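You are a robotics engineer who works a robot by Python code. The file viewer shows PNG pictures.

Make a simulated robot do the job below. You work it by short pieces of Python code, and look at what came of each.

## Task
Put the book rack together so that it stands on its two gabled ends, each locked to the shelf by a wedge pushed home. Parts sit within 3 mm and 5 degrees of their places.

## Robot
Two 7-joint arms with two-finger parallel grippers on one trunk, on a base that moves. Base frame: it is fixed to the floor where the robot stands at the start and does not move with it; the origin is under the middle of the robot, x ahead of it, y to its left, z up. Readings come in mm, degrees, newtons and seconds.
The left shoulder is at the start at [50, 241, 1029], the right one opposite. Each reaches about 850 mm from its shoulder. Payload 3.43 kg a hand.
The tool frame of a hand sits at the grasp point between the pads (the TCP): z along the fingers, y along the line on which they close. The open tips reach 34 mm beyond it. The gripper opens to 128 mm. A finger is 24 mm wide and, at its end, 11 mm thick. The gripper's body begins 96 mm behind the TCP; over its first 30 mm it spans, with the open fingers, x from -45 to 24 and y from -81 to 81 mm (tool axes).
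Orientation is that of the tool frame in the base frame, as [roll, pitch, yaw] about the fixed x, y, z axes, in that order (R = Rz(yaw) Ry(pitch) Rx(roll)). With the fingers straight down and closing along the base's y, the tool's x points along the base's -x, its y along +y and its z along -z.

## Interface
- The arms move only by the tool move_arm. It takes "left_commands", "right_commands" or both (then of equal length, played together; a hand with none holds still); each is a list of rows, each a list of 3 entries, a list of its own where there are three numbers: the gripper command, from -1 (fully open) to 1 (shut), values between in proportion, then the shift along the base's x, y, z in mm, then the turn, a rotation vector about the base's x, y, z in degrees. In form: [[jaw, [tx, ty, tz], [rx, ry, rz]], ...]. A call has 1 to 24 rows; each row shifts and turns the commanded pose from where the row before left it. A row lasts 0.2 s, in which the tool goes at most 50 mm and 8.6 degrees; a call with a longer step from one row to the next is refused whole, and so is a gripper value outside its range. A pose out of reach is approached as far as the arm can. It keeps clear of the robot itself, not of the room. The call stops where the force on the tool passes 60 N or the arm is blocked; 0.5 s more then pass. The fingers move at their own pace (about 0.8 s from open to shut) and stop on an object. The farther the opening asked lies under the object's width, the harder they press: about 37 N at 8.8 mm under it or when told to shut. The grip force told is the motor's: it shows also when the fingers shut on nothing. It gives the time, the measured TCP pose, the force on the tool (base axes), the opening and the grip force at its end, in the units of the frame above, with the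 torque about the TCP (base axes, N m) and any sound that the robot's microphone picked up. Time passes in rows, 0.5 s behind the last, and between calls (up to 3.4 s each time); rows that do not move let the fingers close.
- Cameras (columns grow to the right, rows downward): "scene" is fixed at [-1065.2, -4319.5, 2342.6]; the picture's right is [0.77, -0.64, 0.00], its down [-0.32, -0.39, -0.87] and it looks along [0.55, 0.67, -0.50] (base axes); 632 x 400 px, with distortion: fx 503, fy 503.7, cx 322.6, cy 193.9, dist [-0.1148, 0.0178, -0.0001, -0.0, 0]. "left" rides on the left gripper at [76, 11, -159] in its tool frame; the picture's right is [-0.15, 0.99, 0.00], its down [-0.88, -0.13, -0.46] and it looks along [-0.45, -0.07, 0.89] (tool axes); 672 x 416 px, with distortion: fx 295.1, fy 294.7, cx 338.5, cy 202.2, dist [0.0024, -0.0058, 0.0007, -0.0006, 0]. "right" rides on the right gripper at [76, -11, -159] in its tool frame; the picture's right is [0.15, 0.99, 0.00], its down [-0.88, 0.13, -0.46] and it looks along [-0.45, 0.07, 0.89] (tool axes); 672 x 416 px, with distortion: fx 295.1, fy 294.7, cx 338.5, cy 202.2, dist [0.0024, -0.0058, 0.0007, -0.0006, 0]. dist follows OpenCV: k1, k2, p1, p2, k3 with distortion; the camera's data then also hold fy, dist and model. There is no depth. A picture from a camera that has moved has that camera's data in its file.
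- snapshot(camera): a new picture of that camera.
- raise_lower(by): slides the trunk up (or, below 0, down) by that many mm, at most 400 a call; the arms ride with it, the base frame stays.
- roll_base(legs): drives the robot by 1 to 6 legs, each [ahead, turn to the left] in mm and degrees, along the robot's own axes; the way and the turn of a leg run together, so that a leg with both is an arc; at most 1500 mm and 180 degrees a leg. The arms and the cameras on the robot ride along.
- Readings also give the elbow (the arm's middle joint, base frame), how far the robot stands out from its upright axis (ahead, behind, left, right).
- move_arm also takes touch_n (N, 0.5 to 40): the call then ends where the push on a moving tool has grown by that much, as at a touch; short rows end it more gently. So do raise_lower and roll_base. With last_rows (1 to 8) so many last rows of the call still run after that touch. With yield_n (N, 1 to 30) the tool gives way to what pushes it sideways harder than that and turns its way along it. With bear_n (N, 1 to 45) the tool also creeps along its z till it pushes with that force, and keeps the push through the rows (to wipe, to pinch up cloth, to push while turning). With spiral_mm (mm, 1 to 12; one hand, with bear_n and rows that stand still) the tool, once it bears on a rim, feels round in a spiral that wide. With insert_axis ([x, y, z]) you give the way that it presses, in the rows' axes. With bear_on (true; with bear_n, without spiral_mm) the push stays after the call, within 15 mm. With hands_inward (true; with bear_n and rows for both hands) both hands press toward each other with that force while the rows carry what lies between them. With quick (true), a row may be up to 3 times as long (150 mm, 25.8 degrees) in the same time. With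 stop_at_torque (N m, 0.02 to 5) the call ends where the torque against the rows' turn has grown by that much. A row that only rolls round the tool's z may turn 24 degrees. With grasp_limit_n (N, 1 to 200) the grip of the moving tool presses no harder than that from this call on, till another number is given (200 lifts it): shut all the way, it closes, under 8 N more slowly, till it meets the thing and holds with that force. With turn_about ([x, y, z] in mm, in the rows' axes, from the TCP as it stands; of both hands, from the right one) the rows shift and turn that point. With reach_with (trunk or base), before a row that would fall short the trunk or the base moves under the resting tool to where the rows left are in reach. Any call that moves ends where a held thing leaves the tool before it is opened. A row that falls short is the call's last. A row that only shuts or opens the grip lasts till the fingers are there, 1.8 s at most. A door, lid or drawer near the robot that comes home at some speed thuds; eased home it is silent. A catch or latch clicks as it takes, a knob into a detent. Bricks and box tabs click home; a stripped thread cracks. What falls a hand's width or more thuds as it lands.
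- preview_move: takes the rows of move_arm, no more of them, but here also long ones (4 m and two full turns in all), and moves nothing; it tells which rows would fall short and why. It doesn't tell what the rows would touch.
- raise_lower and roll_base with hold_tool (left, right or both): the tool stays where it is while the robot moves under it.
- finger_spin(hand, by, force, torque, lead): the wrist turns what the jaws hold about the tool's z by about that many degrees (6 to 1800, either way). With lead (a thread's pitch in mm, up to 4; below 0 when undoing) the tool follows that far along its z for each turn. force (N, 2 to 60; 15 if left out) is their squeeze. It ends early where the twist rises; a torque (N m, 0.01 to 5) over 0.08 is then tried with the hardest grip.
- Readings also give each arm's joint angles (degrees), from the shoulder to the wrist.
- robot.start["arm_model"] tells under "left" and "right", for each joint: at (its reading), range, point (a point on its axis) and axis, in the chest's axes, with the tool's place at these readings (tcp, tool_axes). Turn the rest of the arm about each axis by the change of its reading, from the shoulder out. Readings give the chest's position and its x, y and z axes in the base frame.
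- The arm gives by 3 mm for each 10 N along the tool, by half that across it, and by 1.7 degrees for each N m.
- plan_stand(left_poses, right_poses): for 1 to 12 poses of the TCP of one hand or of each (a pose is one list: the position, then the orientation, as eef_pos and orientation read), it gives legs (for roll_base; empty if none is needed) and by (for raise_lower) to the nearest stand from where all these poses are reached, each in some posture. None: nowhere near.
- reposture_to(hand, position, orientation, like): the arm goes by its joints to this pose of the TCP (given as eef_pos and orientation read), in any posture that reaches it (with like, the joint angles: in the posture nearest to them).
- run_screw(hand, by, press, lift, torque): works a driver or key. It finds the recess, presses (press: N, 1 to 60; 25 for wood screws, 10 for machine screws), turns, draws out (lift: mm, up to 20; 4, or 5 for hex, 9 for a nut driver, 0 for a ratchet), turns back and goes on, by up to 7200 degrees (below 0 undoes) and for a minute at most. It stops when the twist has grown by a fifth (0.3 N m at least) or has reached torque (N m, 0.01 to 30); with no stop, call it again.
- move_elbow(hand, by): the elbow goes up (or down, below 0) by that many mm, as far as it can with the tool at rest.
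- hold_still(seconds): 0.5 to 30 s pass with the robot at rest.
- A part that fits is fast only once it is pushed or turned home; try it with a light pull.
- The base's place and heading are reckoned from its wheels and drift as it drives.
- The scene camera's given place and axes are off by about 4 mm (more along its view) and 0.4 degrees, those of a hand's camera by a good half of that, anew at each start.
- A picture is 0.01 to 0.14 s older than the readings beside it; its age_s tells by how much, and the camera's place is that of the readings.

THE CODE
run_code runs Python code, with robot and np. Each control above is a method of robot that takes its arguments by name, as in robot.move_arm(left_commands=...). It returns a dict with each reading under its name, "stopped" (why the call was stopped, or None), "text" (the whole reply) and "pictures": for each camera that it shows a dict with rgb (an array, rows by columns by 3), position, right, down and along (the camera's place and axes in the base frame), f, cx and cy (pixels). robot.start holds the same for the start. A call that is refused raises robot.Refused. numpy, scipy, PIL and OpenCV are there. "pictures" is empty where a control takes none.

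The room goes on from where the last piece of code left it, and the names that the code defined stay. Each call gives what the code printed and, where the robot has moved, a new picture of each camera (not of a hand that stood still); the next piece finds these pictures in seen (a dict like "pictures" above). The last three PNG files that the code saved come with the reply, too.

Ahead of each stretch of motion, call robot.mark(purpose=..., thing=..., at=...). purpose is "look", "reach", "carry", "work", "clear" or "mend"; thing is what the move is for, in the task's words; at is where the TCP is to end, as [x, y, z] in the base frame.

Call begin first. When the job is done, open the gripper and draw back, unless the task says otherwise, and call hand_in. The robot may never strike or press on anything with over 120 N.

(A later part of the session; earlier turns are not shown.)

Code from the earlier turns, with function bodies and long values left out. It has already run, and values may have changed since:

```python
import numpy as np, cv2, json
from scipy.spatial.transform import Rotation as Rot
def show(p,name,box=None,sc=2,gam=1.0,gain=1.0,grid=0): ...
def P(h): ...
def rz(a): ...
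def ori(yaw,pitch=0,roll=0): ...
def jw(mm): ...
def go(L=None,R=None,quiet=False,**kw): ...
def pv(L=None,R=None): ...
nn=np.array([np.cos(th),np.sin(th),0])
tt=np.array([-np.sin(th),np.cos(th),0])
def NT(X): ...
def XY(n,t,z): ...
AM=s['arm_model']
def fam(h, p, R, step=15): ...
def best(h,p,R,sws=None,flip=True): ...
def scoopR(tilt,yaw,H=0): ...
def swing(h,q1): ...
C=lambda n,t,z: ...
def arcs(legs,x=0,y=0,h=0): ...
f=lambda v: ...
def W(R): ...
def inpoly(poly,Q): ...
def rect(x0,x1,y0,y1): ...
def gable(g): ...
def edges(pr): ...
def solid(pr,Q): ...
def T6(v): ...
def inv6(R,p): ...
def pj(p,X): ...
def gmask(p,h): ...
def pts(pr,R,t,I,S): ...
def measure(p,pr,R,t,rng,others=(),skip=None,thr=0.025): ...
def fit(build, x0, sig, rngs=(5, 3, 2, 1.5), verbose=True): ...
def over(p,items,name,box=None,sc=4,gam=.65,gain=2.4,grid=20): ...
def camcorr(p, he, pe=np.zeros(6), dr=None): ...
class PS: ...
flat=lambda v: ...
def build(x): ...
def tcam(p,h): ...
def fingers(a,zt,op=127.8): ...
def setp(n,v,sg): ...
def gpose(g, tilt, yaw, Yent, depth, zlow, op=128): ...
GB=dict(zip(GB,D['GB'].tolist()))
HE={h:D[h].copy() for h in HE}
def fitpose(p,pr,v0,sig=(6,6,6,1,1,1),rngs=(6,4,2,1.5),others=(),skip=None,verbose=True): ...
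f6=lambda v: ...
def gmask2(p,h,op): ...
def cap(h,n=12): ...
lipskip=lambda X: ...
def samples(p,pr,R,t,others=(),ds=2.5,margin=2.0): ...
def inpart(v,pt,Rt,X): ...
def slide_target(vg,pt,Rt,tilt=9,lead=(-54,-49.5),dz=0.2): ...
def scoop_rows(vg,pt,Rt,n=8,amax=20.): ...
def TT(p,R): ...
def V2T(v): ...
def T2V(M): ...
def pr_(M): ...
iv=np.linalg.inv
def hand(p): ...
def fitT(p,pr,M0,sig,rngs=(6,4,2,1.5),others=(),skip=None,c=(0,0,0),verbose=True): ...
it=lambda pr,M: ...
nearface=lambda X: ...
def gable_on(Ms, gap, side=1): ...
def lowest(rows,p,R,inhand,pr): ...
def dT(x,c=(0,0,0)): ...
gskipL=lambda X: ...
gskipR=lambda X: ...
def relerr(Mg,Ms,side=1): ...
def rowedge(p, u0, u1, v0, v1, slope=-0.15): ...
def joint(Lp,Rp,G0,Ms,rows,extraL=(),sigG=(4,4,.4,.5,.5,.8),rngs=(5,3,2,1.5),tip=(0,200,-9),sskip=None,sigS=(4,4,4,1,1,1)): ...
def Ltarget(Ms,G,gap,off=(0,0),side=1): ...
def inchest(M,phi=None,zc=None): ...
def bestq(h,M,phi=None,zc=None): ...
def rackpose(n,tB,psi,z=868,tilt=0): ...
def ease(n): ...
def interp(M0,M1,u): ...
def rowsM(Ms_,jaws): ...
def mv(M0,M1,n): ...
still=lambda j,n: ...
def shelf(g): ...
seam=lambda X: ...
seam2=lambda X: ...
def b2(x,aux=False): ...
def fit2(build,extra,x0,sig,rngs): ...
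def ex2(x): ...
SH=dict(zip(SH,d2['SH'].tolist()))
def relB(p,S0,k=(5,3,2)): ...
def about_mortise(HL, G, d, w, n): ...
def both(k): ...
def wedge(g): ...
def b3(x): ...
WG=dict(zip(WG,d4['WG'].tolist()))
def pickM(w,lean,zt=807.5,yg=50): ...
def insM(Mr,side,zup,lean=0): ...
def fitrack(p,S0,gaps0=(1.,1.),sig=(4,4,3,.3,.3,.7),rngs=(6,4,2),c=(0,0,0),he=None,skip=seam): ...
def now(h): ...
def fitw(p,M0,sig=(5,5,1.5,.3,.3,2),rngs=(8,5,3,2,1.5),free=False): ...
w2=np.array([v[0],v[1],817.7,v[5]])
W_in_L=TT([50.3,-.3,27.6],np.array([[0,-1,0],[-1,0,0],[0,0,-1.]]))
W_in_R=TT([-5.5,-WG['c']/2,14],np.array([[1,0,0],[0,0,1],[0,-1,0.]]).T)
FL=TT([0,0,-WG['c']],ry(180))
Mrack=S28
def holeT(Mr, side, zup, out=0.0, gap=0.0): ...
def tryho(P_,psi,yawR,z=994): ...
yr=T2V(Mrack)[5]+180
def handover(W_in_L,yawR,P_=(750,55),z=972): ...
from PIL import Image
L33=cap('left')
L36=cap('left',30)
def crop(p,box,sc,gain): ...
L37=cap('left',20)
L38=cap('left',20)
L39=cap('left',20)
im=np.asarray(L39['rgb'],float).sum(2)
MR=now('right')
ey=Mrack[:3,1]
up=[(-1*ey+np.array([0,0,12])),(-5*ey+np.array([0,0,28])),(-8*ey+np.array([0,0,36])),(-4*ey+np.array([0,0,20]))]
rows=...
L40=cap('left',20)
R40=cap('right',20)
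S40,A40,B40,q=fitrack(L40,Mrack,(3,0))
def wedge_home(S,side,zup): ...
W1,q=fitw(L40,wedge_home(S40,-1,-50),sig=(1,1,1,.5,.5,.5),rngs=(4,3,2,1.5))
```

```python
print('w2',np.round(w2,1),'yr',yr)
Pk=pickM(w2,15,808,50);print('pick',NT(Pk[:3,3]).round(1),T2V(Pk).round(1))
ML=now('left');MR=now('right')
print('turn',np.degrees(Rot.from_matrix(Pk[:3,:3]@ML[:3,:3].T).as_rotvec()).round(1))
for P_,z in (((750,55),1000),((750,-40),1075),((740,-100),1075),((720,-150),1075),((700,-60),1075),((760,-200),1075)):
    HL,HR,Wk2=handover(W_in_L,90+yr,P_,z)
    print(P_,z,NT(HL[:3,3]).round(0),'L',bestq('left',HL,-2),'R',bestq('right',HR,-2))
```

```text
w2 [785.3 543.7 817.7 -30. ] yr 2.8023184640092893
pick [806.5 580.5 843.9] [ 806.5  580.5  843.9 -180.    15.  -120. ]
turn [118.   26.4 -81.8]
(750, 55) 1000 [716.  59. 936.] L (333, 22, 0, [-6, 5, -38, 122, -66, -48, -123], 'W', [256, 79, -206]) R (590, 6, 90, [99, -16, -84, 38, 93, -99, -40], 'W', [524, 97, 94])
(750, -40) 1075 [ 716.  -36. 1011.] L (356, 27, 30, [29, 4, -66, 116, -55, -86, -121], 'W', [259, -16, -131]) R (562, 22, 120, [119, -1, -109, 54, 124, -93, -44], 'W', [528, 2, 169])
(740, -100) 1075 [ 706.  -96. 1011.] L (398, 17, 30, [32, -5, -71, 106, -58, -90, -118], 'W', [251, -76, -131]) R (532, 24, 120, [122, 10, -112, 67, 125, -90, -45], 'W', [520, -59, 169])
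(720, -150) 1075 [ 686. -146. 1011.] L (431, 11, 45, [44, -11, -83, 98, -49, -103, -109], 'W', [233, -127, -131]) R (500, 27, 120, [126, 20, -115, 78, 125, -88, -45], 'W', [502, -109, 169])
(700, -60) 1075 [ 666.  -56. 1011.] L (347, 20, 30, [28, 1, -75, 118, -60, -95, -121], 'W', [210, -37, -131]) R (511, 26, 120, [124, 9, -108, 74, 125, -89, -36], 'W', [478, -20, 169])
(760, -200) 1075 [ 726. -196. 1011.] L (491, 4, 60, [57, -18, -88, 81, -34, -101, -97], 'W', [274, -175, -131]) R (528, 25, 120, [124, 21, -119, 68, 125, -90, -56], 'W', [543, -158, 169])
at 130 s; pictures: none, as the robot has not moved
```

```python
ML=now('left');MR=now('right')
Pk=pickM(w2,15,808,50)
PreK=Pk.copy();PreK[:3,3]+=np.array([0,0,42.])-6*Pk[:3,2]
def sm(n,a=0.18):
    # trapezoid timing
    v=np.minimum(1,np.minimum(np.arange(n)+.6,n-np.arange(n)-.4)/(a*n));return np.cumsum(v)/v.sum()
N=21;U=sm(N,0.12)
Lp=[]
for u in U:
    M=interp(ML,PreK,u);M[2,3]+=45*np.sin(np.pi*u);Lp.append(M)
Lr=rowsM([ML]+Lp,jw(30))
Hp=(750,-70);Hz=1070
Rp=[]
p0=MR[:3,3];p1=XY(*Hp,Hz+42)
for u in U:
    up_=min(1,u*1.6);s=up_*up_*(3-2*up_);sz=min(1,u*3);sz=sz*(2-sz)
    p=p0+(p1-p0)*s;p[2]=p0[2]+(p1[2]-p0[2])*sz
    Rp.append(TT(p,W(ori(-90+yr+155*u,3.9*(1-s)))))
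Rr=rowsM([MR]+Rp,jw(33))
for rows in (Lr,Rr): print(max(np.linalg.norm(r[1]) for r in rows),max(np.linalg.norm(r[2]) for r in rows))
print([NT(M[:3,3]).round(0).tolist() for M in Rp[:8]])
r=pv(Lr,Rr)
for M in Lp[::3]+[Pk]: print(NT(M[:3,3]).round(0),bestq('left',M,-2))
```

```text
28.55531555772879 7.7883186336624535
30.28728230804814 8.283174858847223
[[749.0, 48.0, 1002.0], [749.0, 46.0, 1024.0], [749.0, 40.0, 1054.0], [749.0, 30.0, 1077.0], [749.0, 18.0, 1095.0], [749.0, 4.0, 1106.0], [749.0, -11.0, 1112.0], [750.0, -26.0, 1112.0]]
every row is in reach
[673.  93. 916.] (301, 15, 0, [-16, 12, -36, 129, -69, -45, -119], 'W', [211, 116, -222])
[692. 162. 932.] (247, 4, 60, [3, 53, -41, 140, -31, -57, -123], 'W', [232, 227, -166])
[714. 241. 945.] (263, 7, 90, [-7, 81, -13, 136, 11, -36, -142], 'W', [274, 338, -100])
[735. 320. 949.] (338, 23, 75, [-10, 73, 11, 120, 71, -49, 143], 'W', [330, 426, -43])
[757. 398. 941.] (425, 44, 75, [28, 77, -19, 99, 85, -67, 111], 'W', [394, 490, -6])
[778. 477. 924.] (503, 44, 90, [91, 73, -91, 77, 93, -71, 85], 'W', [460, 534, 4])
[800. 556. 899.] (568, 36, 90, [88, 59, -89, 51, 82, -78, 59], 'W', [518, 562, -12])
[806. 580. 844.] (589, 36, 75, [72, 51, -64, 38, 63, -78, 48], 'W', [534, 570, -70])
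at 130 s; pictures: scene
```

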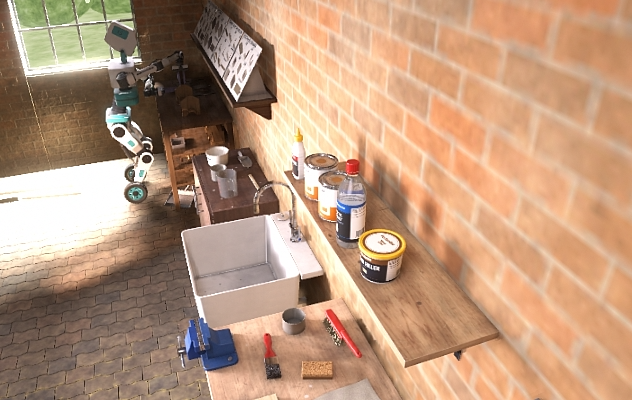

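```python
Lp=[]
for u in U:
    M=interp(ML,PreK,u);M[2,3]+=45*np.sin(np.pi*u);M[:3,3]+=nn*60*np.sin(np.pi*u**0.8)**2;Lp.append(M)
Lr=rowsM([ML]+Lp,jw(30))
print([NT(M[:3,3]).round(0).tolist() for M in Lp[:8]],max(np.linalg.norm(r[1]) for r in Lr))
r=pv(Lr,Rr)
if r['text'].startswith('every row is in reach'):
    robot.mark(purpose='reach',thing='wedge 2',at=PreK[:3,3].round(0).tolist())
    r=go(Lr,Rr)
    L41=cap('left',20)
    Rw,tw_=flat(w2);Wg2,q=fitw(L41,TT(tw_,Rw))
    over(q,[it(wedge(WG),Wg2)],'a.png',(260,60,420,260),5,.6,2.2)
```

```text
[[674.0, 93.0, 916.0], [682.0, 109.0, 920.0], [699.0, 136.0, 926.0], [717.0, 162.0, 932.0], [736.0, 188.0, 937.0], [753.0, 214.0, 941.0], [767.0, 241.0, 945.0], [779.0, 267.0, 947.0]] 32.60791856172564
left hand would fall short: row 10, 11, 12, 13, 14, 15, 16, 17, 18, 19, 20, 21 (row 10: joint 3, 7 at its end (1 is at the shoulder); short by 28.0 mm and 8.0 degrees; another posture of the arm reaches the last pose; with reach_with the robot looks for a place from which the rows are in reach)
at 130 s; pictures: scene
```

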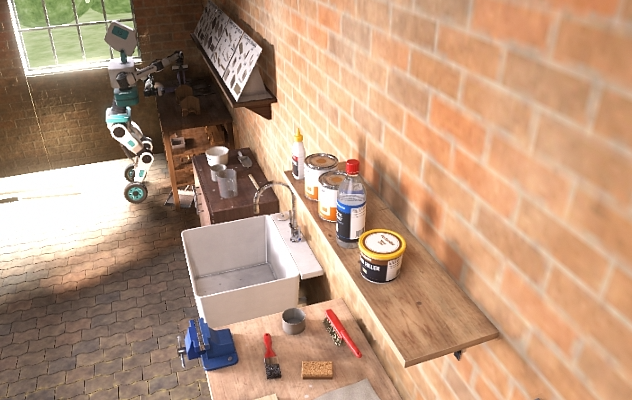

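```python
print({k:(v if k!='pictures' else '') for k,v in r.items()})
print(np.array(AM['left']['range']))
def yp(M):
    R=(W(Rot.identity()).inv()*Rot.from_matrix(M[:3,:3]));
    return (R*ori(0,0).inv()).as_euler('ZYX',degrees=True).round(1)
print(yp(ML),yp(PreK))
for a in ((0,0),(0,45),(0,90),(-90,15),(-101,-15)): print(a,ori(*a).as_matrix().round(2).T.tolist())
print((W(Rot.identity()).inv().as_matrix()@PreK[:3,:3]).round(2).T.tolist())
```

```text
{'stopped': None, 'text': 'left hand would fall short: row 10, 11, 12, 13, 14, 15, 16, 17, 18, 19, 20, 21 (row 10: joint 3, 7 at its end (1 is at the shoulder); short by 28.0 mm and 8.0 degrees; another posture of the arm reaches the last pose; with reach_with the robot looks for a place from which the rows are in reach)', 'left hand would fall short': 'row 10, 11, 12, 13, 14, 15, 16, 17, 18, 19, 20, 21 (row 10: joint 3, 7 at its end (1 is at the shoulder); short by 28.0 mm and 8.0 degrees; another posture of the arm reaches the last pose; with reach_with the robot looks for a place from which the rows are in reach)', 'pictures': ''}
[[ -66.  170.]
 [ -23.  147.]
 [-147.  147.]
 [   2.  144.]
 [-164.  164.]
 [-115.  115.]
 [-172.  172.]]
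[170.4  89.8 -12.4] [ 60. -15.   0.]
(0, 0) [[-1.0, 0.0, 0.0], [0.0, 1.0, 0.0], [0.0, 0.0, -1.0]]
(0, 45) [[-0.71, 0.0, -0.71], [0.0, 1.0, 0.0], [0.71, 0.0, -0.71]]
(0, 90) [[-0.0, 0.0, -1.0], [0.0, 1.0, 0.0], [1.0, 0.0, -0.0]]
(-90, 15) [[-0.0, 0.97, -0.26], [1.0, 0.0, 0.0], [0.0, -0.26, -0.97]]
(-101, -15) [[0.18, 0.95, 0.26], [0.98, -0.19, -0.0], [0.05, 0.25, -0.97]]
[[-0.48, -0.84, -0.26], [-0.87, 0.5, 0.0], [0.13, 0.22, -0.97]]
at 130 s; pictures: none, as the robot has not moved
```

```python
def ss(x): x=np.clip(x,0,1);return x*x*(3-2*x)
def lpath(M0,M1,y0,p0,y1,p1,N,lead=.25,bz=45,bn=20):
    o=[]
    for u in sm(N,.12):
        up=u+lead*np.sin(np.pi*u)*.9;uy=u-lead*np.sin(np.pi*u)*.6
        p=M0[:3,3]+(M1[:3,3]-M0[:3,3])*u+np.array([0,0,bz])*np.sin(np.pi*u)+nn*bn*np.sin(np.pi*u)
        o.append(TT(p,W(ori(y0+(y1-y0)*uy,p0+(p1-p0)*up))))
    o[-1]=M1;return o
def qs(h,M,sws=(45,75,105)):
    p,R=inchest(M,-2,None);D_,o=fam(h,p,R,15);return round(D_),[x[2].round().astype(int).tolist() for x in o if x[0] in sws]
for lead in (0,.3):
    Lp=lpath(ML,PreK,180+yr,-90,60,15,23,lead);Lr=rowsM([ML]+Lp,jw(30))
    print('lead',lead,max(np.linalg.norm(r[2]) for r in Lr));pv(Lr)
    for M in Lp[1::3]: print('  ',NT(M[:3,3]).round(0),*qs('left',M))
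```

```text
lead 0 7.888390942300568
left hand would fall short: row 8, 9, 10, 11, 12, 13, 14, 15, 16, 17, 18, 19, 20, 21, 22, 23 (row 8: joint 7 at its end (1 is at the shoulder); short by 8.0 mm and 2.0 degrees; another posture of the arm reaches the last pose; with reach_with the robot looks for a place from which the rows are in reach)
   [679. 106. 919.] 282 [[13, 40, -63, 133, -53, -73, -102], [49, 44, -100, 133, -44, -94, -84], [80, 31, -133, 133, -27, -110, -60]]
   [707. 176. 935.] 254 [[-9, 40, -7, 138, 18, -47, -157], [5, 66, -30, 138, -1, -43, -117], [91, 74, -125, 138, -20, -48, -77]]
   [733. 249. 946.] 340 [[5, 46, 10, 120, 70, -68, 164], [3, 72, -4, 120, 80, -43, 172], [145, 81, -161, 120, 92, -16, 176]]
   [755. 321. 949.] 452 [[31, 53, -3, 92, 84, -91, 139], [47, 73, -39, 92, 105, -69, 137], [126, 74, -136, 92, 132, -50, 125]]
   [774. 393. 942.] 539 [[57, 51, -22, 64, 76, -107, 110], [76, 62, -64, 64, 102, -91, 110], [109, 62, -119, 64, 128, -77, 103]]
   [788. 465. 927.] 584 [[-100, 140, -39, -27, -125, -105, 71], [-92, 136, -73, -27, -95, -98, 73], [-83, 136, -109, -27, -66, -91, 72]]
   [800. 537. 906.] 591 [[72, 44, -34, 37, 42, -99, 53], [83, 50, -70, 37, 71, -91, 58], [97, 50, -110, 37, 99, -82, 59]]
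   [806. 579. 892.] 584 [[66, 46, -29, 42, 36, -92, 42], [78, 53, -67, 42, 64, -83, 49], [95, 54, -109, 42, 92, -73, 51]]
lead 0.3 9.635470001138474
left hand would fall short: row 11, 12, 13, 14, 15, 16, 17, 18, 19, 20, 21, 22, 23 (row 11: joint 7 at its end (1 is at the shoulder); short by 25.0 mm and 8.0 degrees; another posture of the arm reaches the last pose; with reach_with the robot looks for a place from which the rows are in reach)
   [679. 106. 919.] 277 [[17, 38, -65, 134, -48, -80, -105], [52, 41, -101, 134, -37, -99, -84], [82, 29, -131, 134, -19, -113, -59]]
   [707. 176. 935.] 245 [[14, 41, -22, 140, 15, -83, -140], [42, 63, -57, 140, 18, -74, -112], [105, 62, -125, 140, 17, -65, -83]]
   [733. 249. 946.] 344 [[33, 45, -13, 119, 54, -99, -163], [57, 68, -50, 119, 68, -76, -150], [126, 67, -131, 119, 79, -51, -142]]
   [755. 321. 949.] 455 [[51, 45, -22, 91, 62, -113, 169], [75, 61, -63, 91, 84, -92, 176], [119, 60, -123, 91, 105, -71, 174]]
   [774. 393. 942.] 527 [[71, 38, 145, -53, -132, -114, 128], [86, 46, 108, -53, -103, -101, 134], [105, 46, 68, -53, -76, -88, 134]]
   [788. 465. 927.] 558 [[67, 42, -32, 56, 39, -113, 98], [82, 50, -69, 56, 68, -102, 107], [103, 50, -113, 56, 95, -88, 109]]
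   [800. 537. 906.] 572 [[74, 41, 144, -34, -146, -95, 59], [83, 46, 109, -34, -117, -88, 65], [95, 46, 72, -34, -88, -79, 67]]
   [806. 579. 892.] 584 [[66, 46, -29, 42, 36, -92, 42], [78, 53, -67, 42, 64, -83, 49], [95, 54, -109, 42, 92, -73, 51]]
at 130 s; pictures: scene
```

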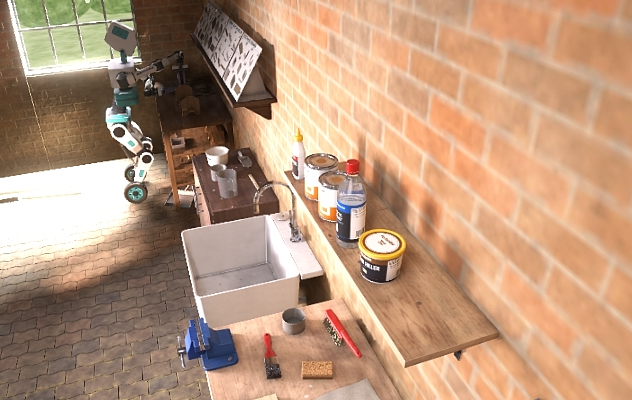

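```python
Z180=TT(np.zeros(3),rz(180))
def pick2(w,lean,zt=808,yg=50): return pickM(w,lean,zt,yg)@Z180
Rw,tw_=flat(w2);Ww2=TT(tw_,Rw)
for lean in (0,5,10,15):
    Pk=pick2(w2,lean);print(lean,qs('left',Pk,(60,90)))
Pk=pick2(w2,15);W2L=iv(Pk)@Ww2;print(W2L.round(2))
def hand2(W2L,yawR,P_,z,dirn):
    HR=TT(XY(*P_,z),W(ori(yawR,0)));Wh=HR@W_in_R
    for Wk in(Wh,Wh@FL):
        Hh=Wk@iv(W2L)
        if Hh[:3,2]@dirn>0: return Hh,HR,Wk
for nm,yawR,dirn,P_,z in (('A',90+yr,nn,(750,-70),1060),('B',0+yr,-tt,(740,-50),1065),('B',0+yr,-tt,(680,-50),1065),('C',45,nn-tt,(740,-60),1065),('C',30,nn-tt,(740,-60),1065)):
    HL,HR,Wk2=hand2(W2L,yawR,P_,z,dirn)
    print(nm,yawR,NT(HL[:3,3]).round(0),'turn',np.degrees(Rot.from_matrix(HL[:3,:3]@Pk[:3,:3].T).magnitude()).round(),'L',*qs('left',HL,(30,60,90)),'\n    R',*qs('right',HR,(90,120)))
```

```text
0 (650, [])
5 (629, [])
10 (609, [[76, 42, -51, 18, 54, -80, -145], [81, 44, -85, 18, 83, -76, -143]])
15 (589, [[66, 49, -45, 38, 49, -82, -135], [79, 53, -84, 38, 76, -74, -130]])
[[ -0.     0.97   0.26 -47.82]
 [  1.    -0.     0.    -0.  ]
 [ -0.     0.26  -0.97  14.28]
 [  0.     0.     0.     1.  ]]
A 92.80231846400929 [ 718.  -66. 1004.] turn 140.0 L 368 [[35, -4, -64, 113, -40, -99, 53], [59, 4, -81, 113, -18, -111, 76], [83, 4, -100, 113, 9, -113, 104]] 
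    R 546 [[104, 7, -83, 61, 99, -104, -39], [119, 5, -111, 61, 124, -90, -44]]
B 2.8023184640092893 [ 744.  -18. 1008.] turn 95.0 L 458 [[40, 21, -21, 91, 97, -75, -52], [54, 38, -50, 91, 121, -54, -60], [81, 46, -90, 91, 158, -40, -82]] 
    R 546 [[105, 4, -83, 61, 99, -105, 54], [119, 3, -110, 61, 124, -90, 48]]
B 2.8023184640092893 [ 684.  -18. 1008.] turn 95.0 L 399 [[31, 24, -19, 106, 94, -74, -45], [46, 44, -46, 106, 115, -50, -52], [79, 53, -90, 106, 153, -32, -77]] 
    R 495 [[105, 11, -81, 79, 102, -104, 67], [124, 9, -108, 79, 125, -86, 59]]
C 45 [ 721.  -34. 1008.] turn 112.0 L 302 [[24, 21, -31, 128, 29, -58, 9], [45, 40, -56, 128, 21, -46, 41], [81, 47, -95, 128, 4, -40, 80]] 
    R 543 [[105, 6, -83, 62, 99, -104, 11], [120, 4, -110, 62, 124, -90, 6]]
C 30 [ 729.  -30. 1008.] turn 104.0 L 345 [[26, 22, -23, 119, 59, -57, -16], [44, 43, -49, 119, 61, -34, 2], [80, 52, -92, 119, 34, -13, 47]] 
    R 543 [[105, 6, -83, 62, 99, -104, 26], [120, 4, -110, 62, 124, -90, 21]]
at 130 s; pictures: none, as the robot has not moved
```

```python
ML=now('left');MR=now('right')
PreK=Pk.copy();PreK[:3,3]+=np.array([0,0,42.])-6*Pk[:3,2]
N=15;U=sm(N,.2);Lp=[]
for u in U:
    M=interp(ML,PreK,min(1,u+.12*np.sin(np.pi*u)));M[:3,3]=ML[:3,3]+(PreK[:3,3]-ML[:3,3])*u+np.array([0,0,40])*np.sin(np.pi*u)+nn*10*np.sin(np.pi*u);Lp.append(M)
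Lr=rowsM([ML]+Lp,jw(30))
Hp=(735,-55);Hz=1080
p0=MR[:3,3];p1=XY(*Hp,Hz+42);Rp=[]
for u in U:
    s=ss(u*1.3);sz=min(1,u*2.2);sz=sz*(2-sz)
    p=p0+(p1-p0)*s;p[2]=p0[2]+(p1[2]-p0[2])*sz
    Rp.append(TT(p,W(ori(-90+yr+90*u,3.9*(1-s)))))
Rr=rowsM([MR]+Rp,jw(33))
for rows in (Lr,Rr): print(max(np.linalg.norm(r[1]) for r in rows),max(np.linalg.norm(r[2]) for r in rows))
print([NT(M[:3,3]).round(0).tolist() for M in Rp[:6]]);print([NT(M[:3,3]).round(0).tolist() for M in Lp[:6]])
for M in Lp[1::3]: print('  ',NT(M[:3,3]).round(0),*qs('left',M,(60,90)))
r=pv(Lr,Rr)
HL,HR,Wk2=hand2(W2L,yr,Hp,Hz,-tt)
Up=Pk.copy();Up[2,3]+=50
ch=[ML]+Lp+[Pk,Up]+[interp(Up,HL,u) for u in (.2,.4,.6,.8,1)]
r2=pv(rowsM(ch,0),rowsM([MR]+Rp+[Rp[-1]]*6+[HR],0))
```

```text
43.05275507329423 9.925581660360018
32.36768411617542 7.402712339490261
[[749.0, 48.0, 1002.0], [749.0, 46.0, 1025.0], [748.0, 40.0, 1057.0], [746.0, 29.0, 1086.0], [744.0, 14.0, 1106.0], [742.0, -2.0, 1118.0]]
[[674.0, 94.0, 916.0], [682.0, 116.0, 921.0], [693.0, 151.0, 928.0], [706.0, 191.0, 934.0], [719.0, 232.0, 940.0], [731.0, 272.0, 943.0]]
   [682. 116. 921.] 288 [[36, 39, -85, 131, -45, -98, -91], [69, 33, -118, 131, -27, -114, -68]]
   [719. 232. 940.] 264 [[33, 48, -49, 136, -3, -100, -96], [76, 56, -96, 136, 12, -98, -67]]
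   [754. 353. 942.] 347 [[37, 55, -29, 118, 31, -100, -102], [85, 69, -88, 118, 46, -83, -82]]
   [783. 474. 921.] 469 [[49, 58, -31, 87, 45, -96, -115], [88, 69, -89, 87, 67, -79, -103]]
   [804. 571. 894.] 575 [[68, 52, -45, 47, 50, -89, -132], [87, 57, -88, 47, 77, -78, -127]]
every row is in reach
every row is in reach
at 130 s; pictures: scene
```

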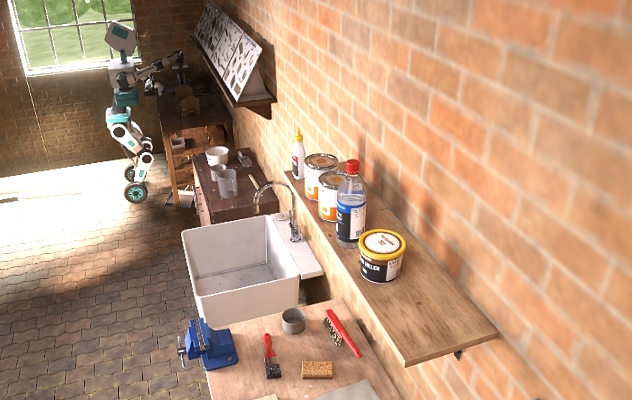

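```python
N=16;U=sm(N,.2);Lp=[]
for u in U:
    M=interp(ML,PreK,min(1,u+.05*np.sin(np.pi*u)));M[:3,3]=ML[:3,3]+(PreK[:3,3]-ML[:3,3])*u+np.array([0,0,40])*np.sin(np.pi*u)+nn*10*np.sin(np.pi*u);Lp.append(M)
Lr=rowsM([ML]+Lp,jw(30));Rp=[]
for u in U:
    s=ss(u*1.3);sz=min(1,u*2.2);sz=sz*(2-sz)
    p=p0+(p1-p0)*s;p[2]=p0[2]+(p1[2]-p0[2])*sz
    Rp.append(TT(p,W(ori(-90+yr+90*u,3.9*(1-s)))))
Rr=rowsM([MR]+Rp,jw(33))
for rows in (Lr,Rr): print(max(np.linalg.norm(r[1]) for r in rows),max(np.linalg.norm(r[2]) for r in rows))
r=pv(Lr,Rr)
if r['text'].startswith('every row is in reach'):
    robot.mark(purpose='reach',thing='wedge 2',at=PreK[:3,3].round(0).tolist())
    r=go(Lr,Rr)
    L41=cap('left',20);R41=cap('right',20)
    Wg2,q=fitw(L41,Ww2)
    over(q,[it(wedge(WG),Wg2)],'a.png',(260,60,420,260),5,.6,2.2)
```

```text
40.46939531513664 8.021726878975562
30.473915290827293 6.947555518397286
every row is in reach
t 134.4 stopped: None
  left [949.0, 291.0, 893.1] [179.9, -15.1, 41.3] F [0.7, 0.3, -0.5] T [0.0, 0.0, 0.0] open 30.5 0.1 q [72.3, 51.9, -52.9, 42.5, 54.7, -86.6, -133.0]
  right [677.7, -289.7, 1121.7] [180.0, 0.3, 164.2] F [0.1, 0.1, 0.2] T [-0.03, 0.0, 0.03] open 32.7 0.0 q [112.4, 4.1, -85.1, 56.9, 105.7, -107.0, 51.4]
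  > left joints allow a turn about the tool's z of: [40.0, -320.0]
  > right joints allow a turn about the tool's z of: [120.0, -220.0]
  > stops so far: 1
n [105] rms 0.2
 wedge [785.35, 545.95, 819.14, -0.0, 0.06, -29.66] change [-1.29  1.95  1.44 -0.    0.06  0.33  0.  ] [0.06 0.31 1.   0.3  0.27 0.14 0.01]
at 134 s; pictures: scene, right, left, a.png
```

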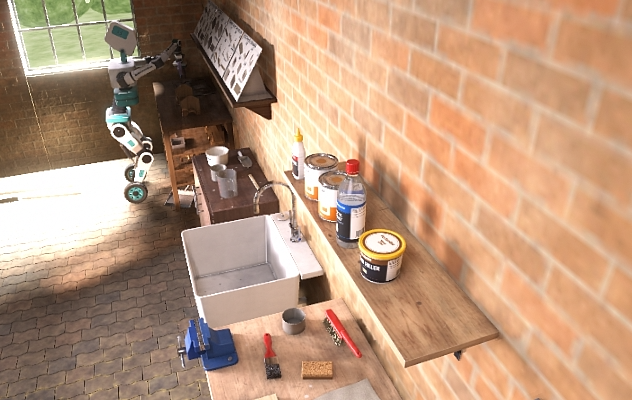

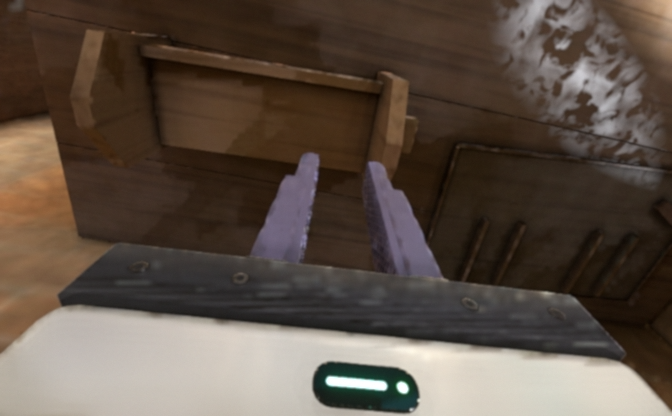

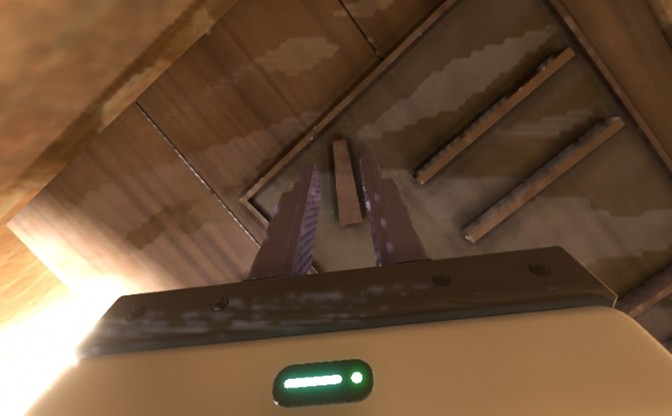

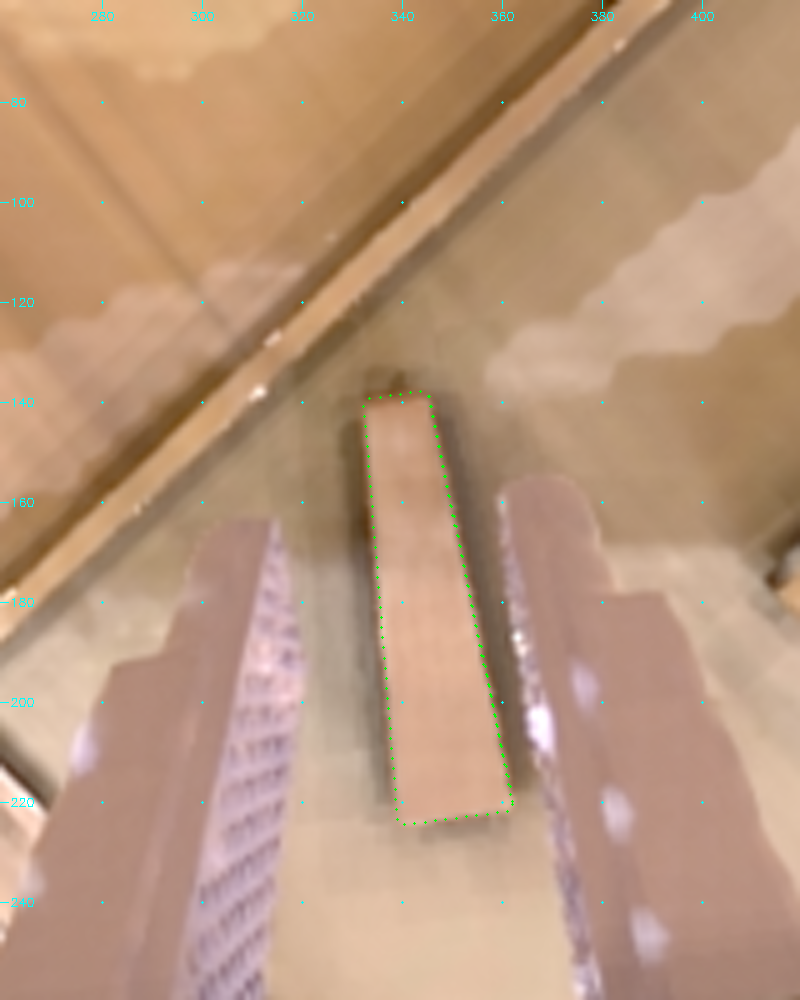

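```python
v=T2V(Wg2);w2n=np.array([v[0],v[1],818.2,v[5]])
Pk=pick2(w2n,15,808.2,50);ML=now('left')
robot.mark(purpose='reach',thing='wedge 2',at=Pk[:3,3].round(0).tolist())
rows=rowsM([ML]+mv(ML,Pk,4),[jw(29),jw(27),jw(26),jw(25)])+[[1,[0,0,0],[0,0,0]]]
r=go(rows,None)
L42=cap('left',20)
Rw,tw_=flat(w2n);Wg2b,q=fitw(L42,TT(tw_,Rw),sig=(1.5,2,1,.5,.5,1.5),rngs=(4,3,2,1.5))
over(q,[it(wedge(WG),Wg2b)],'a.png',(280,100,420,280),5,.6,2.2)
print((iv(hand(L42))@Wg2b).round(2))
```

```text
t 136.2 stopped: None
  left [952.3, 290.0, 842.2] [-179.9, -14.9, 41.4] F [-0.2, 0.3, 1.1] T [0.0, 0.02, 0.06] open 14.2 37.0 q [68.3, 49.1, -52.7, 37.3, 54.6, -80.4, -133.8]
  right [677.8, -289.7, 1121.6] [180.0, 0.3, 164.1] F [0.1, 0.3, -0.3] T [0.02, 0.02, -0.03] open 32.7 0.0 q [112.4, 4.1, -85.2, 56.9, 105.7, -107.0, 51.5]
  > left joints allow a turn about the tool's z of: [40.0, -310.0]
  > stops so far: 1
n [35] rms 0.27
 wedge [786.95, 545.3, 819.16, -0.1, 0.09, -29.71] change [ 1.74  0.22  0.89 -0.1   0.09 -0.04  0.  ] [0.12 0.15 0.57 0.47 0.46 0.21 0.01]
[[  0.     0.97   0.26 -46.36]
 [  1.    -0.    -0.    -0.36]
 [  0.     0.26  -0.97  12.2 ]
 [  0.     0.     0.     1.  ]]
at 136 s; pictures: scene, left, a.png
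```

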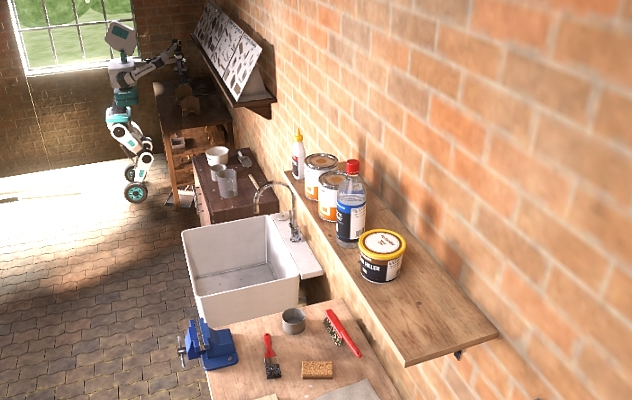

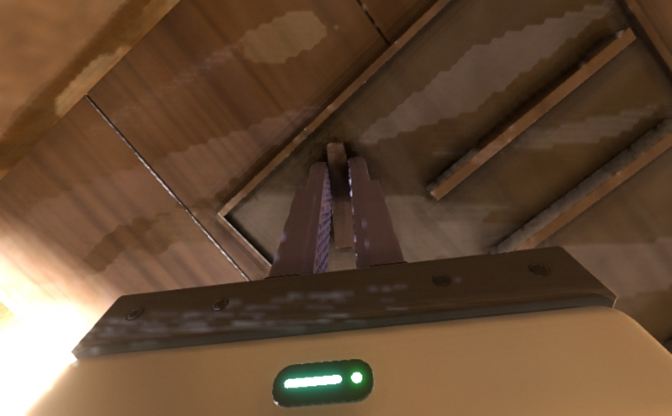

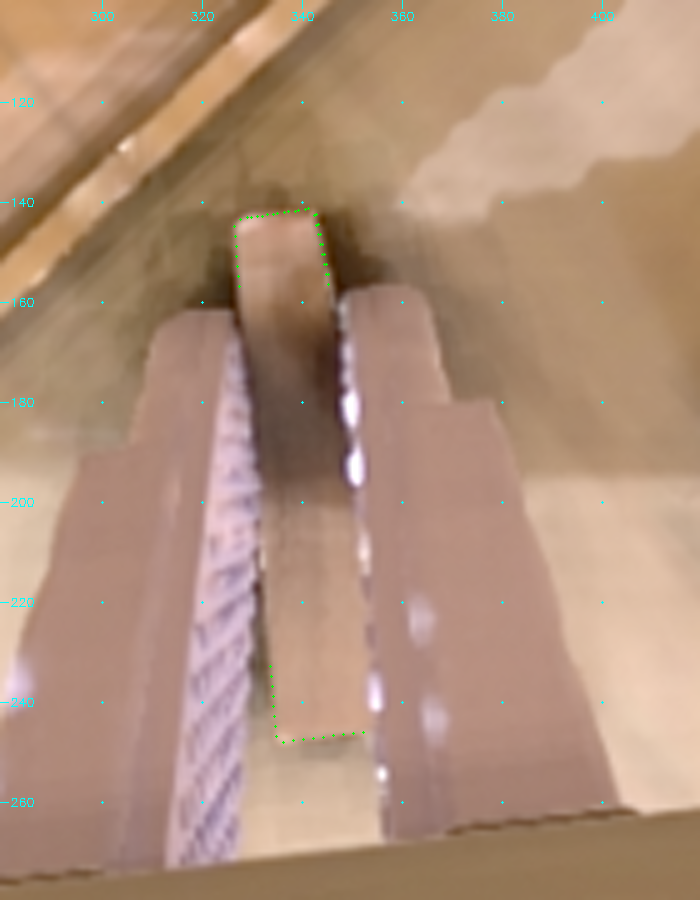

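```python
W2L=iv(hand(L42))@Wg2b
W_in_R1=W_in_R.copy();W_in_R=W_in_R.copy();W_in_R[2,3]=17.
MR=now('right');ML=now('left')
HL,HR,Wk2=hand2(W2L,yr,Hp,1080,-tt)
Up1=ML.copy();Up1[2,3]+=8;Up2=ML.copy();Up2[2,3]+=30;Up2[:3,3]+=-4*nn-4*tt
N=17;U=sm(N,.16);Lp=[Up1,Up2]
for u in U:
    M=interp(Up2,HL,ss(u*1.05)*.35+u*.65);p=Up2[:3,3]+(HL[:3,3]-Up2[:3,3])*u
    uz=min(1,(u+.05)/.8);p[2]=Up2[2,3]+(HL[2,3]-Up2[2,3])*uz*(2-uz);M[:3,3]=p;Lp.append(M)
Lp[-1]=HL
Lr=rowsM([ML]+Lp,1)
print(max(np.linalg.norm(r[1]) for r in Lr),max(np.linalg.norm(r[2]) for r in Lr))
for M in Lp[-7:]:
    Wm=M@W2L;print(NT(M[:3,3]).round(0),'head',NT((Wm@[0,0,-6,1])[:3]).round(0),'tip',NT((Wm@[0,74,-6,1])[:3]).round(0))
for M in Lp[3::3]: print('  ',NT(M[:3,3]).round(0),*qs('left',M,(30,60,90)))
r=pv(Lr)
```

```text
45.85919402553002 7.791292788554357
[ 761.  172. 1020.] head [ 753.  128. 1045.] tip [763. 159. 978.]
[ 756.  131. 1021.] head [ 751.   90. 1051.] tip [758. 113. 981.]
[ 752.   90. 1021.] head [ 749.   51. 1055.] tip [753.  68. 983.]
[ 747.   48. 1021.] head [ 746.   13. 1059.] tip [748.  23. 985.]
[ 743.    8. 1021.] head [ 743.  -24. 1061.] tip [744. -20. 987.]
[ 740.  -16. 1021.] head [ 741.  -46. 1062.] tip [742. -45. 989.]
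[ 740.  -25. 1021.] head [ 740.  -55. 1063.] tip [740. -55. 989.]
   [800. 544. 909.] 570 [[61, 41, -12, 50, 25, -103, -138], [70, 52, -46, 50, 54, -94, -128], [90, 57, -90, 50, 81, -83, -123]]
   [787. 421. 965.] 551 [[65, 39, -15, 59, 44, -120, -117], [76, 51, -50, 59, 73, -107, -109], [99, 56, -95, 59, 100, -92, -108]]
   [ 774.  297. 1002.] 535 [[64, 37, -16, 65, 71, -122, -89], [76, 50, -49, 65, 97, -106, -87], [101, 55, -95, 65, 122, -90, -92]]
   [ 761.  172. 1020.] 501 [[55, 33, -14, 77, 91, -108, -65], [67, 49, -46, 77, 114, -90, -69], [95, 56, -92, 77, 139, -75, -80]]
   [ 747.   48. 1021.] 463 [[44, 26, -16, 89, 97, -87, -53], [57, 44, -46, 89, 120, -67, -60], [85, 52, -89, 89, 151, -52, -77]]
   [ 740.  -25. 1021.] 450 [[41, 21, -22, 93, 96, -74, -49], [55, 38, -50, 93, 120, -53, -57], [82, 46, -90, 93, 157, -38, -79]]
every row is in reach
at 136 s; pictures: scene
```

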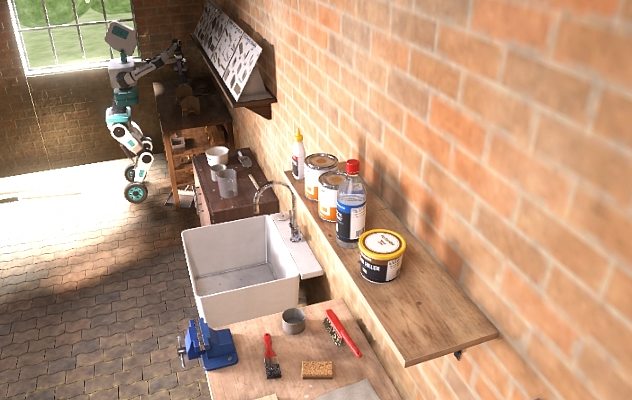

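```python
for k,dz in zip(range(-8,0),(2,4,7,9,10,7,2,0)):
    Lp[k]=Lp[k].copy();Lp[k][2,3]+=dz
Lr=rowsM([ML]+Lp,1)
robot.mark(purpose='carry',thing='wedge 2 to the right hand',at=HL[:3,3].round(0).tolist())
r=go(Lr,None)
L43=cap('left',20);R43=cap('right',20)
Wn=hand(L43)@W2L
for p,nm,bx in ((L43,'a.png',(260,100,420,290)),(R43,'b.png',(260,90,440,260))):
    q=camcorr(p,HE[p['h']])
    over(q,[it(wedge(WG),Wn)],nm,bx,5,.6,2.0)
print((iv(hand(R43))@Wn).round(2))
```

```text
t 140.4 stopped: None
  left [691.5, -262.2, 1022.3] [179.6, 75.3, 73.9] F [-0.6, 0.2, -0.1] T [-0.02, 0.0, 0.04] open 14.2 37.2 q [46.8, 30.8, -35.6, 93.1, 107.5, -62.5, -51.3]
  right [677.4, -289.5, 1121.9] [180.0, 0.3, 164.1] F [0.7, 1.0, -0.4] T [0.01, -0.02, 0.02] open 32.7 0.0 q [113.0, 4.1, -86.1, 56.9, 106.6, -106.6, 51.3]
  > left joints allow a turn about the tool's z of: [120.0, -250.0]
  > stops so far: 1
[[-1.00e+00  0.00e+00  0.00e+00 -4.29e+00]
 [ 0.00e+00 -1.00e-02  1.00e+00  6.83e+00]
 [ 0.00e+00  1.00e+00  1.00e-02  5.82e+01]
 [ 0.00e+00  0.00e+00  0.00e+00  1.00e+00]]
at 140 s; pictures: scene, left, a.png, b.png
```

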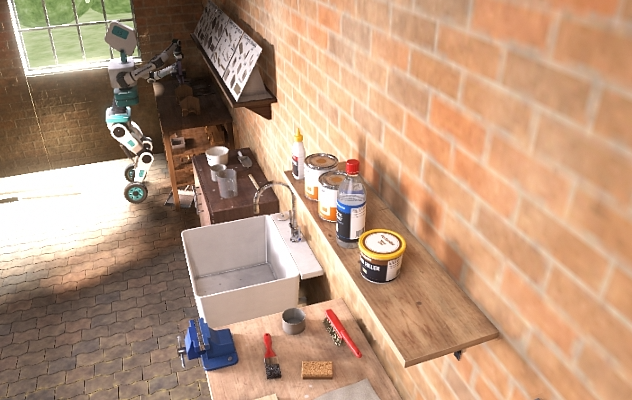

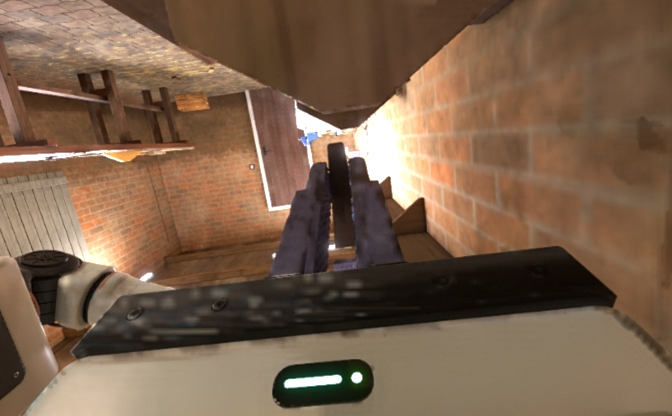

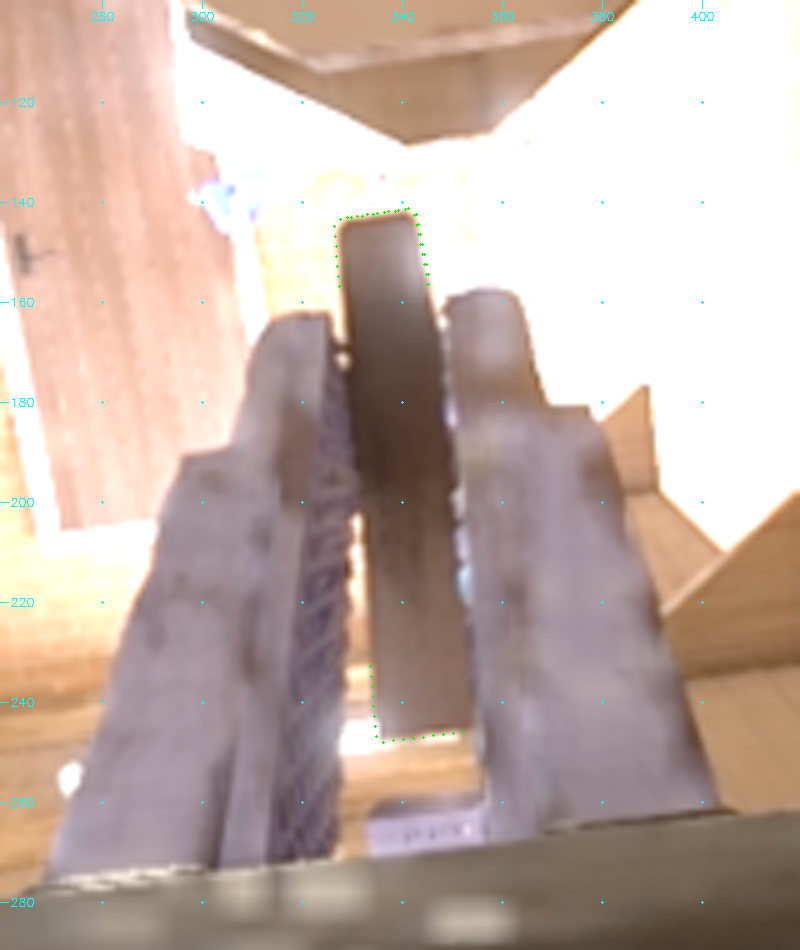

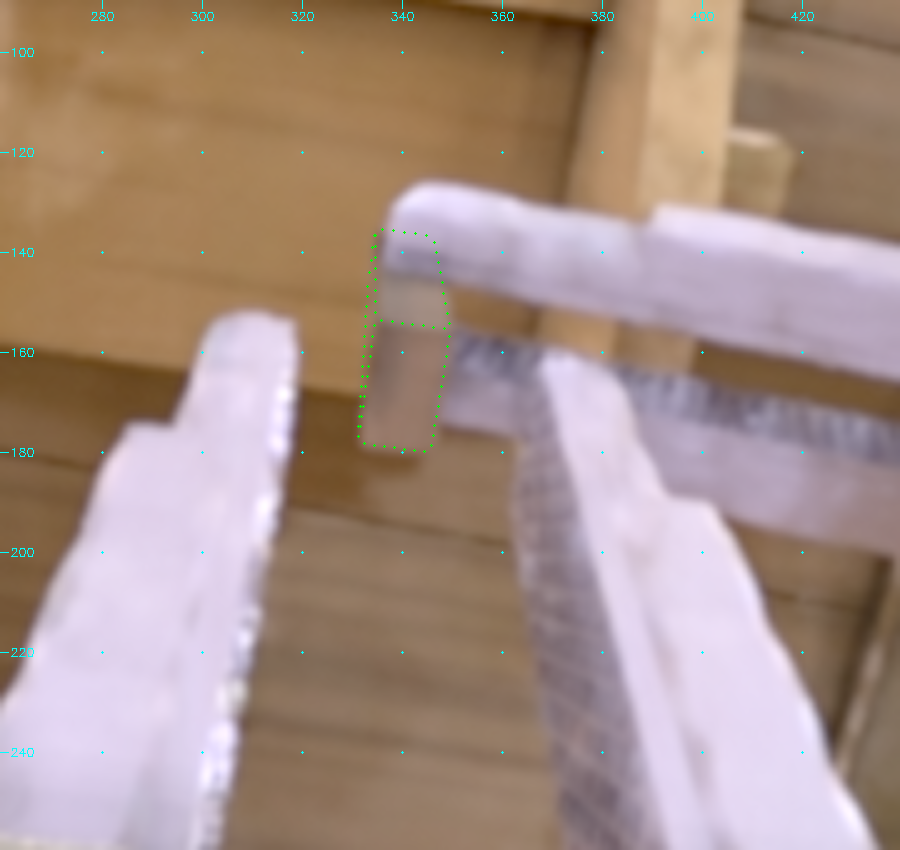

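```python
MR=now('right');Tg=MR@TT(np.array([1.2,0.8,41.6]),Rot.identity())
robot.mark(purpose='reach',thing='wedge 2 (taken over from the left hand)',at=Tg[:3,3].round(0).tolist())
rows=rowsM([MR]+mv(MR,Tg,4),[jw(32),jw(28),jw(25),jw(22)])+[[1,[0,0,0],[0,0,0]]]
r=go(None,rows)
L44=cap('left',20);R44=cap('right',20)
Wn=hand(L44)@W2L;print((iv(hand(R44))@Wn).round(2))
for p,nm,bx in ((L44,'a.png',(280,120,410,290)),(R44,'b.png',(280,100,420,240))):
    q=camcorr(p,HE[p['h']])
    over(q,[it(wedge(WG),Wn)],nm,bx,6,.6,2.0)
```

```text
t 141.9 stopped: None
  left [691.8, -261.8, 1022.2] [179.8, 75.2, 74.0] F [0.8, -0.4, 0.1] T [0.02, 0.03, 0.01] open 14.2 37.1 q [46.8, 30.8, -35.6, 93.0, 107.6, -62.7, -51.4]
  right [676.2, -288.0, 1079.5] [179.9, 0.3, 164.0] F [-0.2, -0.7, -0.3] T [0.04, -0.01, -0.01] open 10.5 36.8 q [108.8, 6.5, -86.8, 63.2, 104.5, -102.8, 54.4]
  > right joints allow a turn about the tool's z of: [120.0, -220.0]
  > stops so far: 1
[[-1.000e+00  1.000e-02  0.000e+00 -5.320e+00]
 [ 0.000e+00 -1.000e-02  1.000e+00  5.630e+00]
 [ 1.000e-02  1.000e+00  1.000e-02  1.657e+01]
 [ 0.000e+00  0.000e+00  0.000e+00  1.000e+00]]
at 142 s; pictures: scene, right, a.png, b.png
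```

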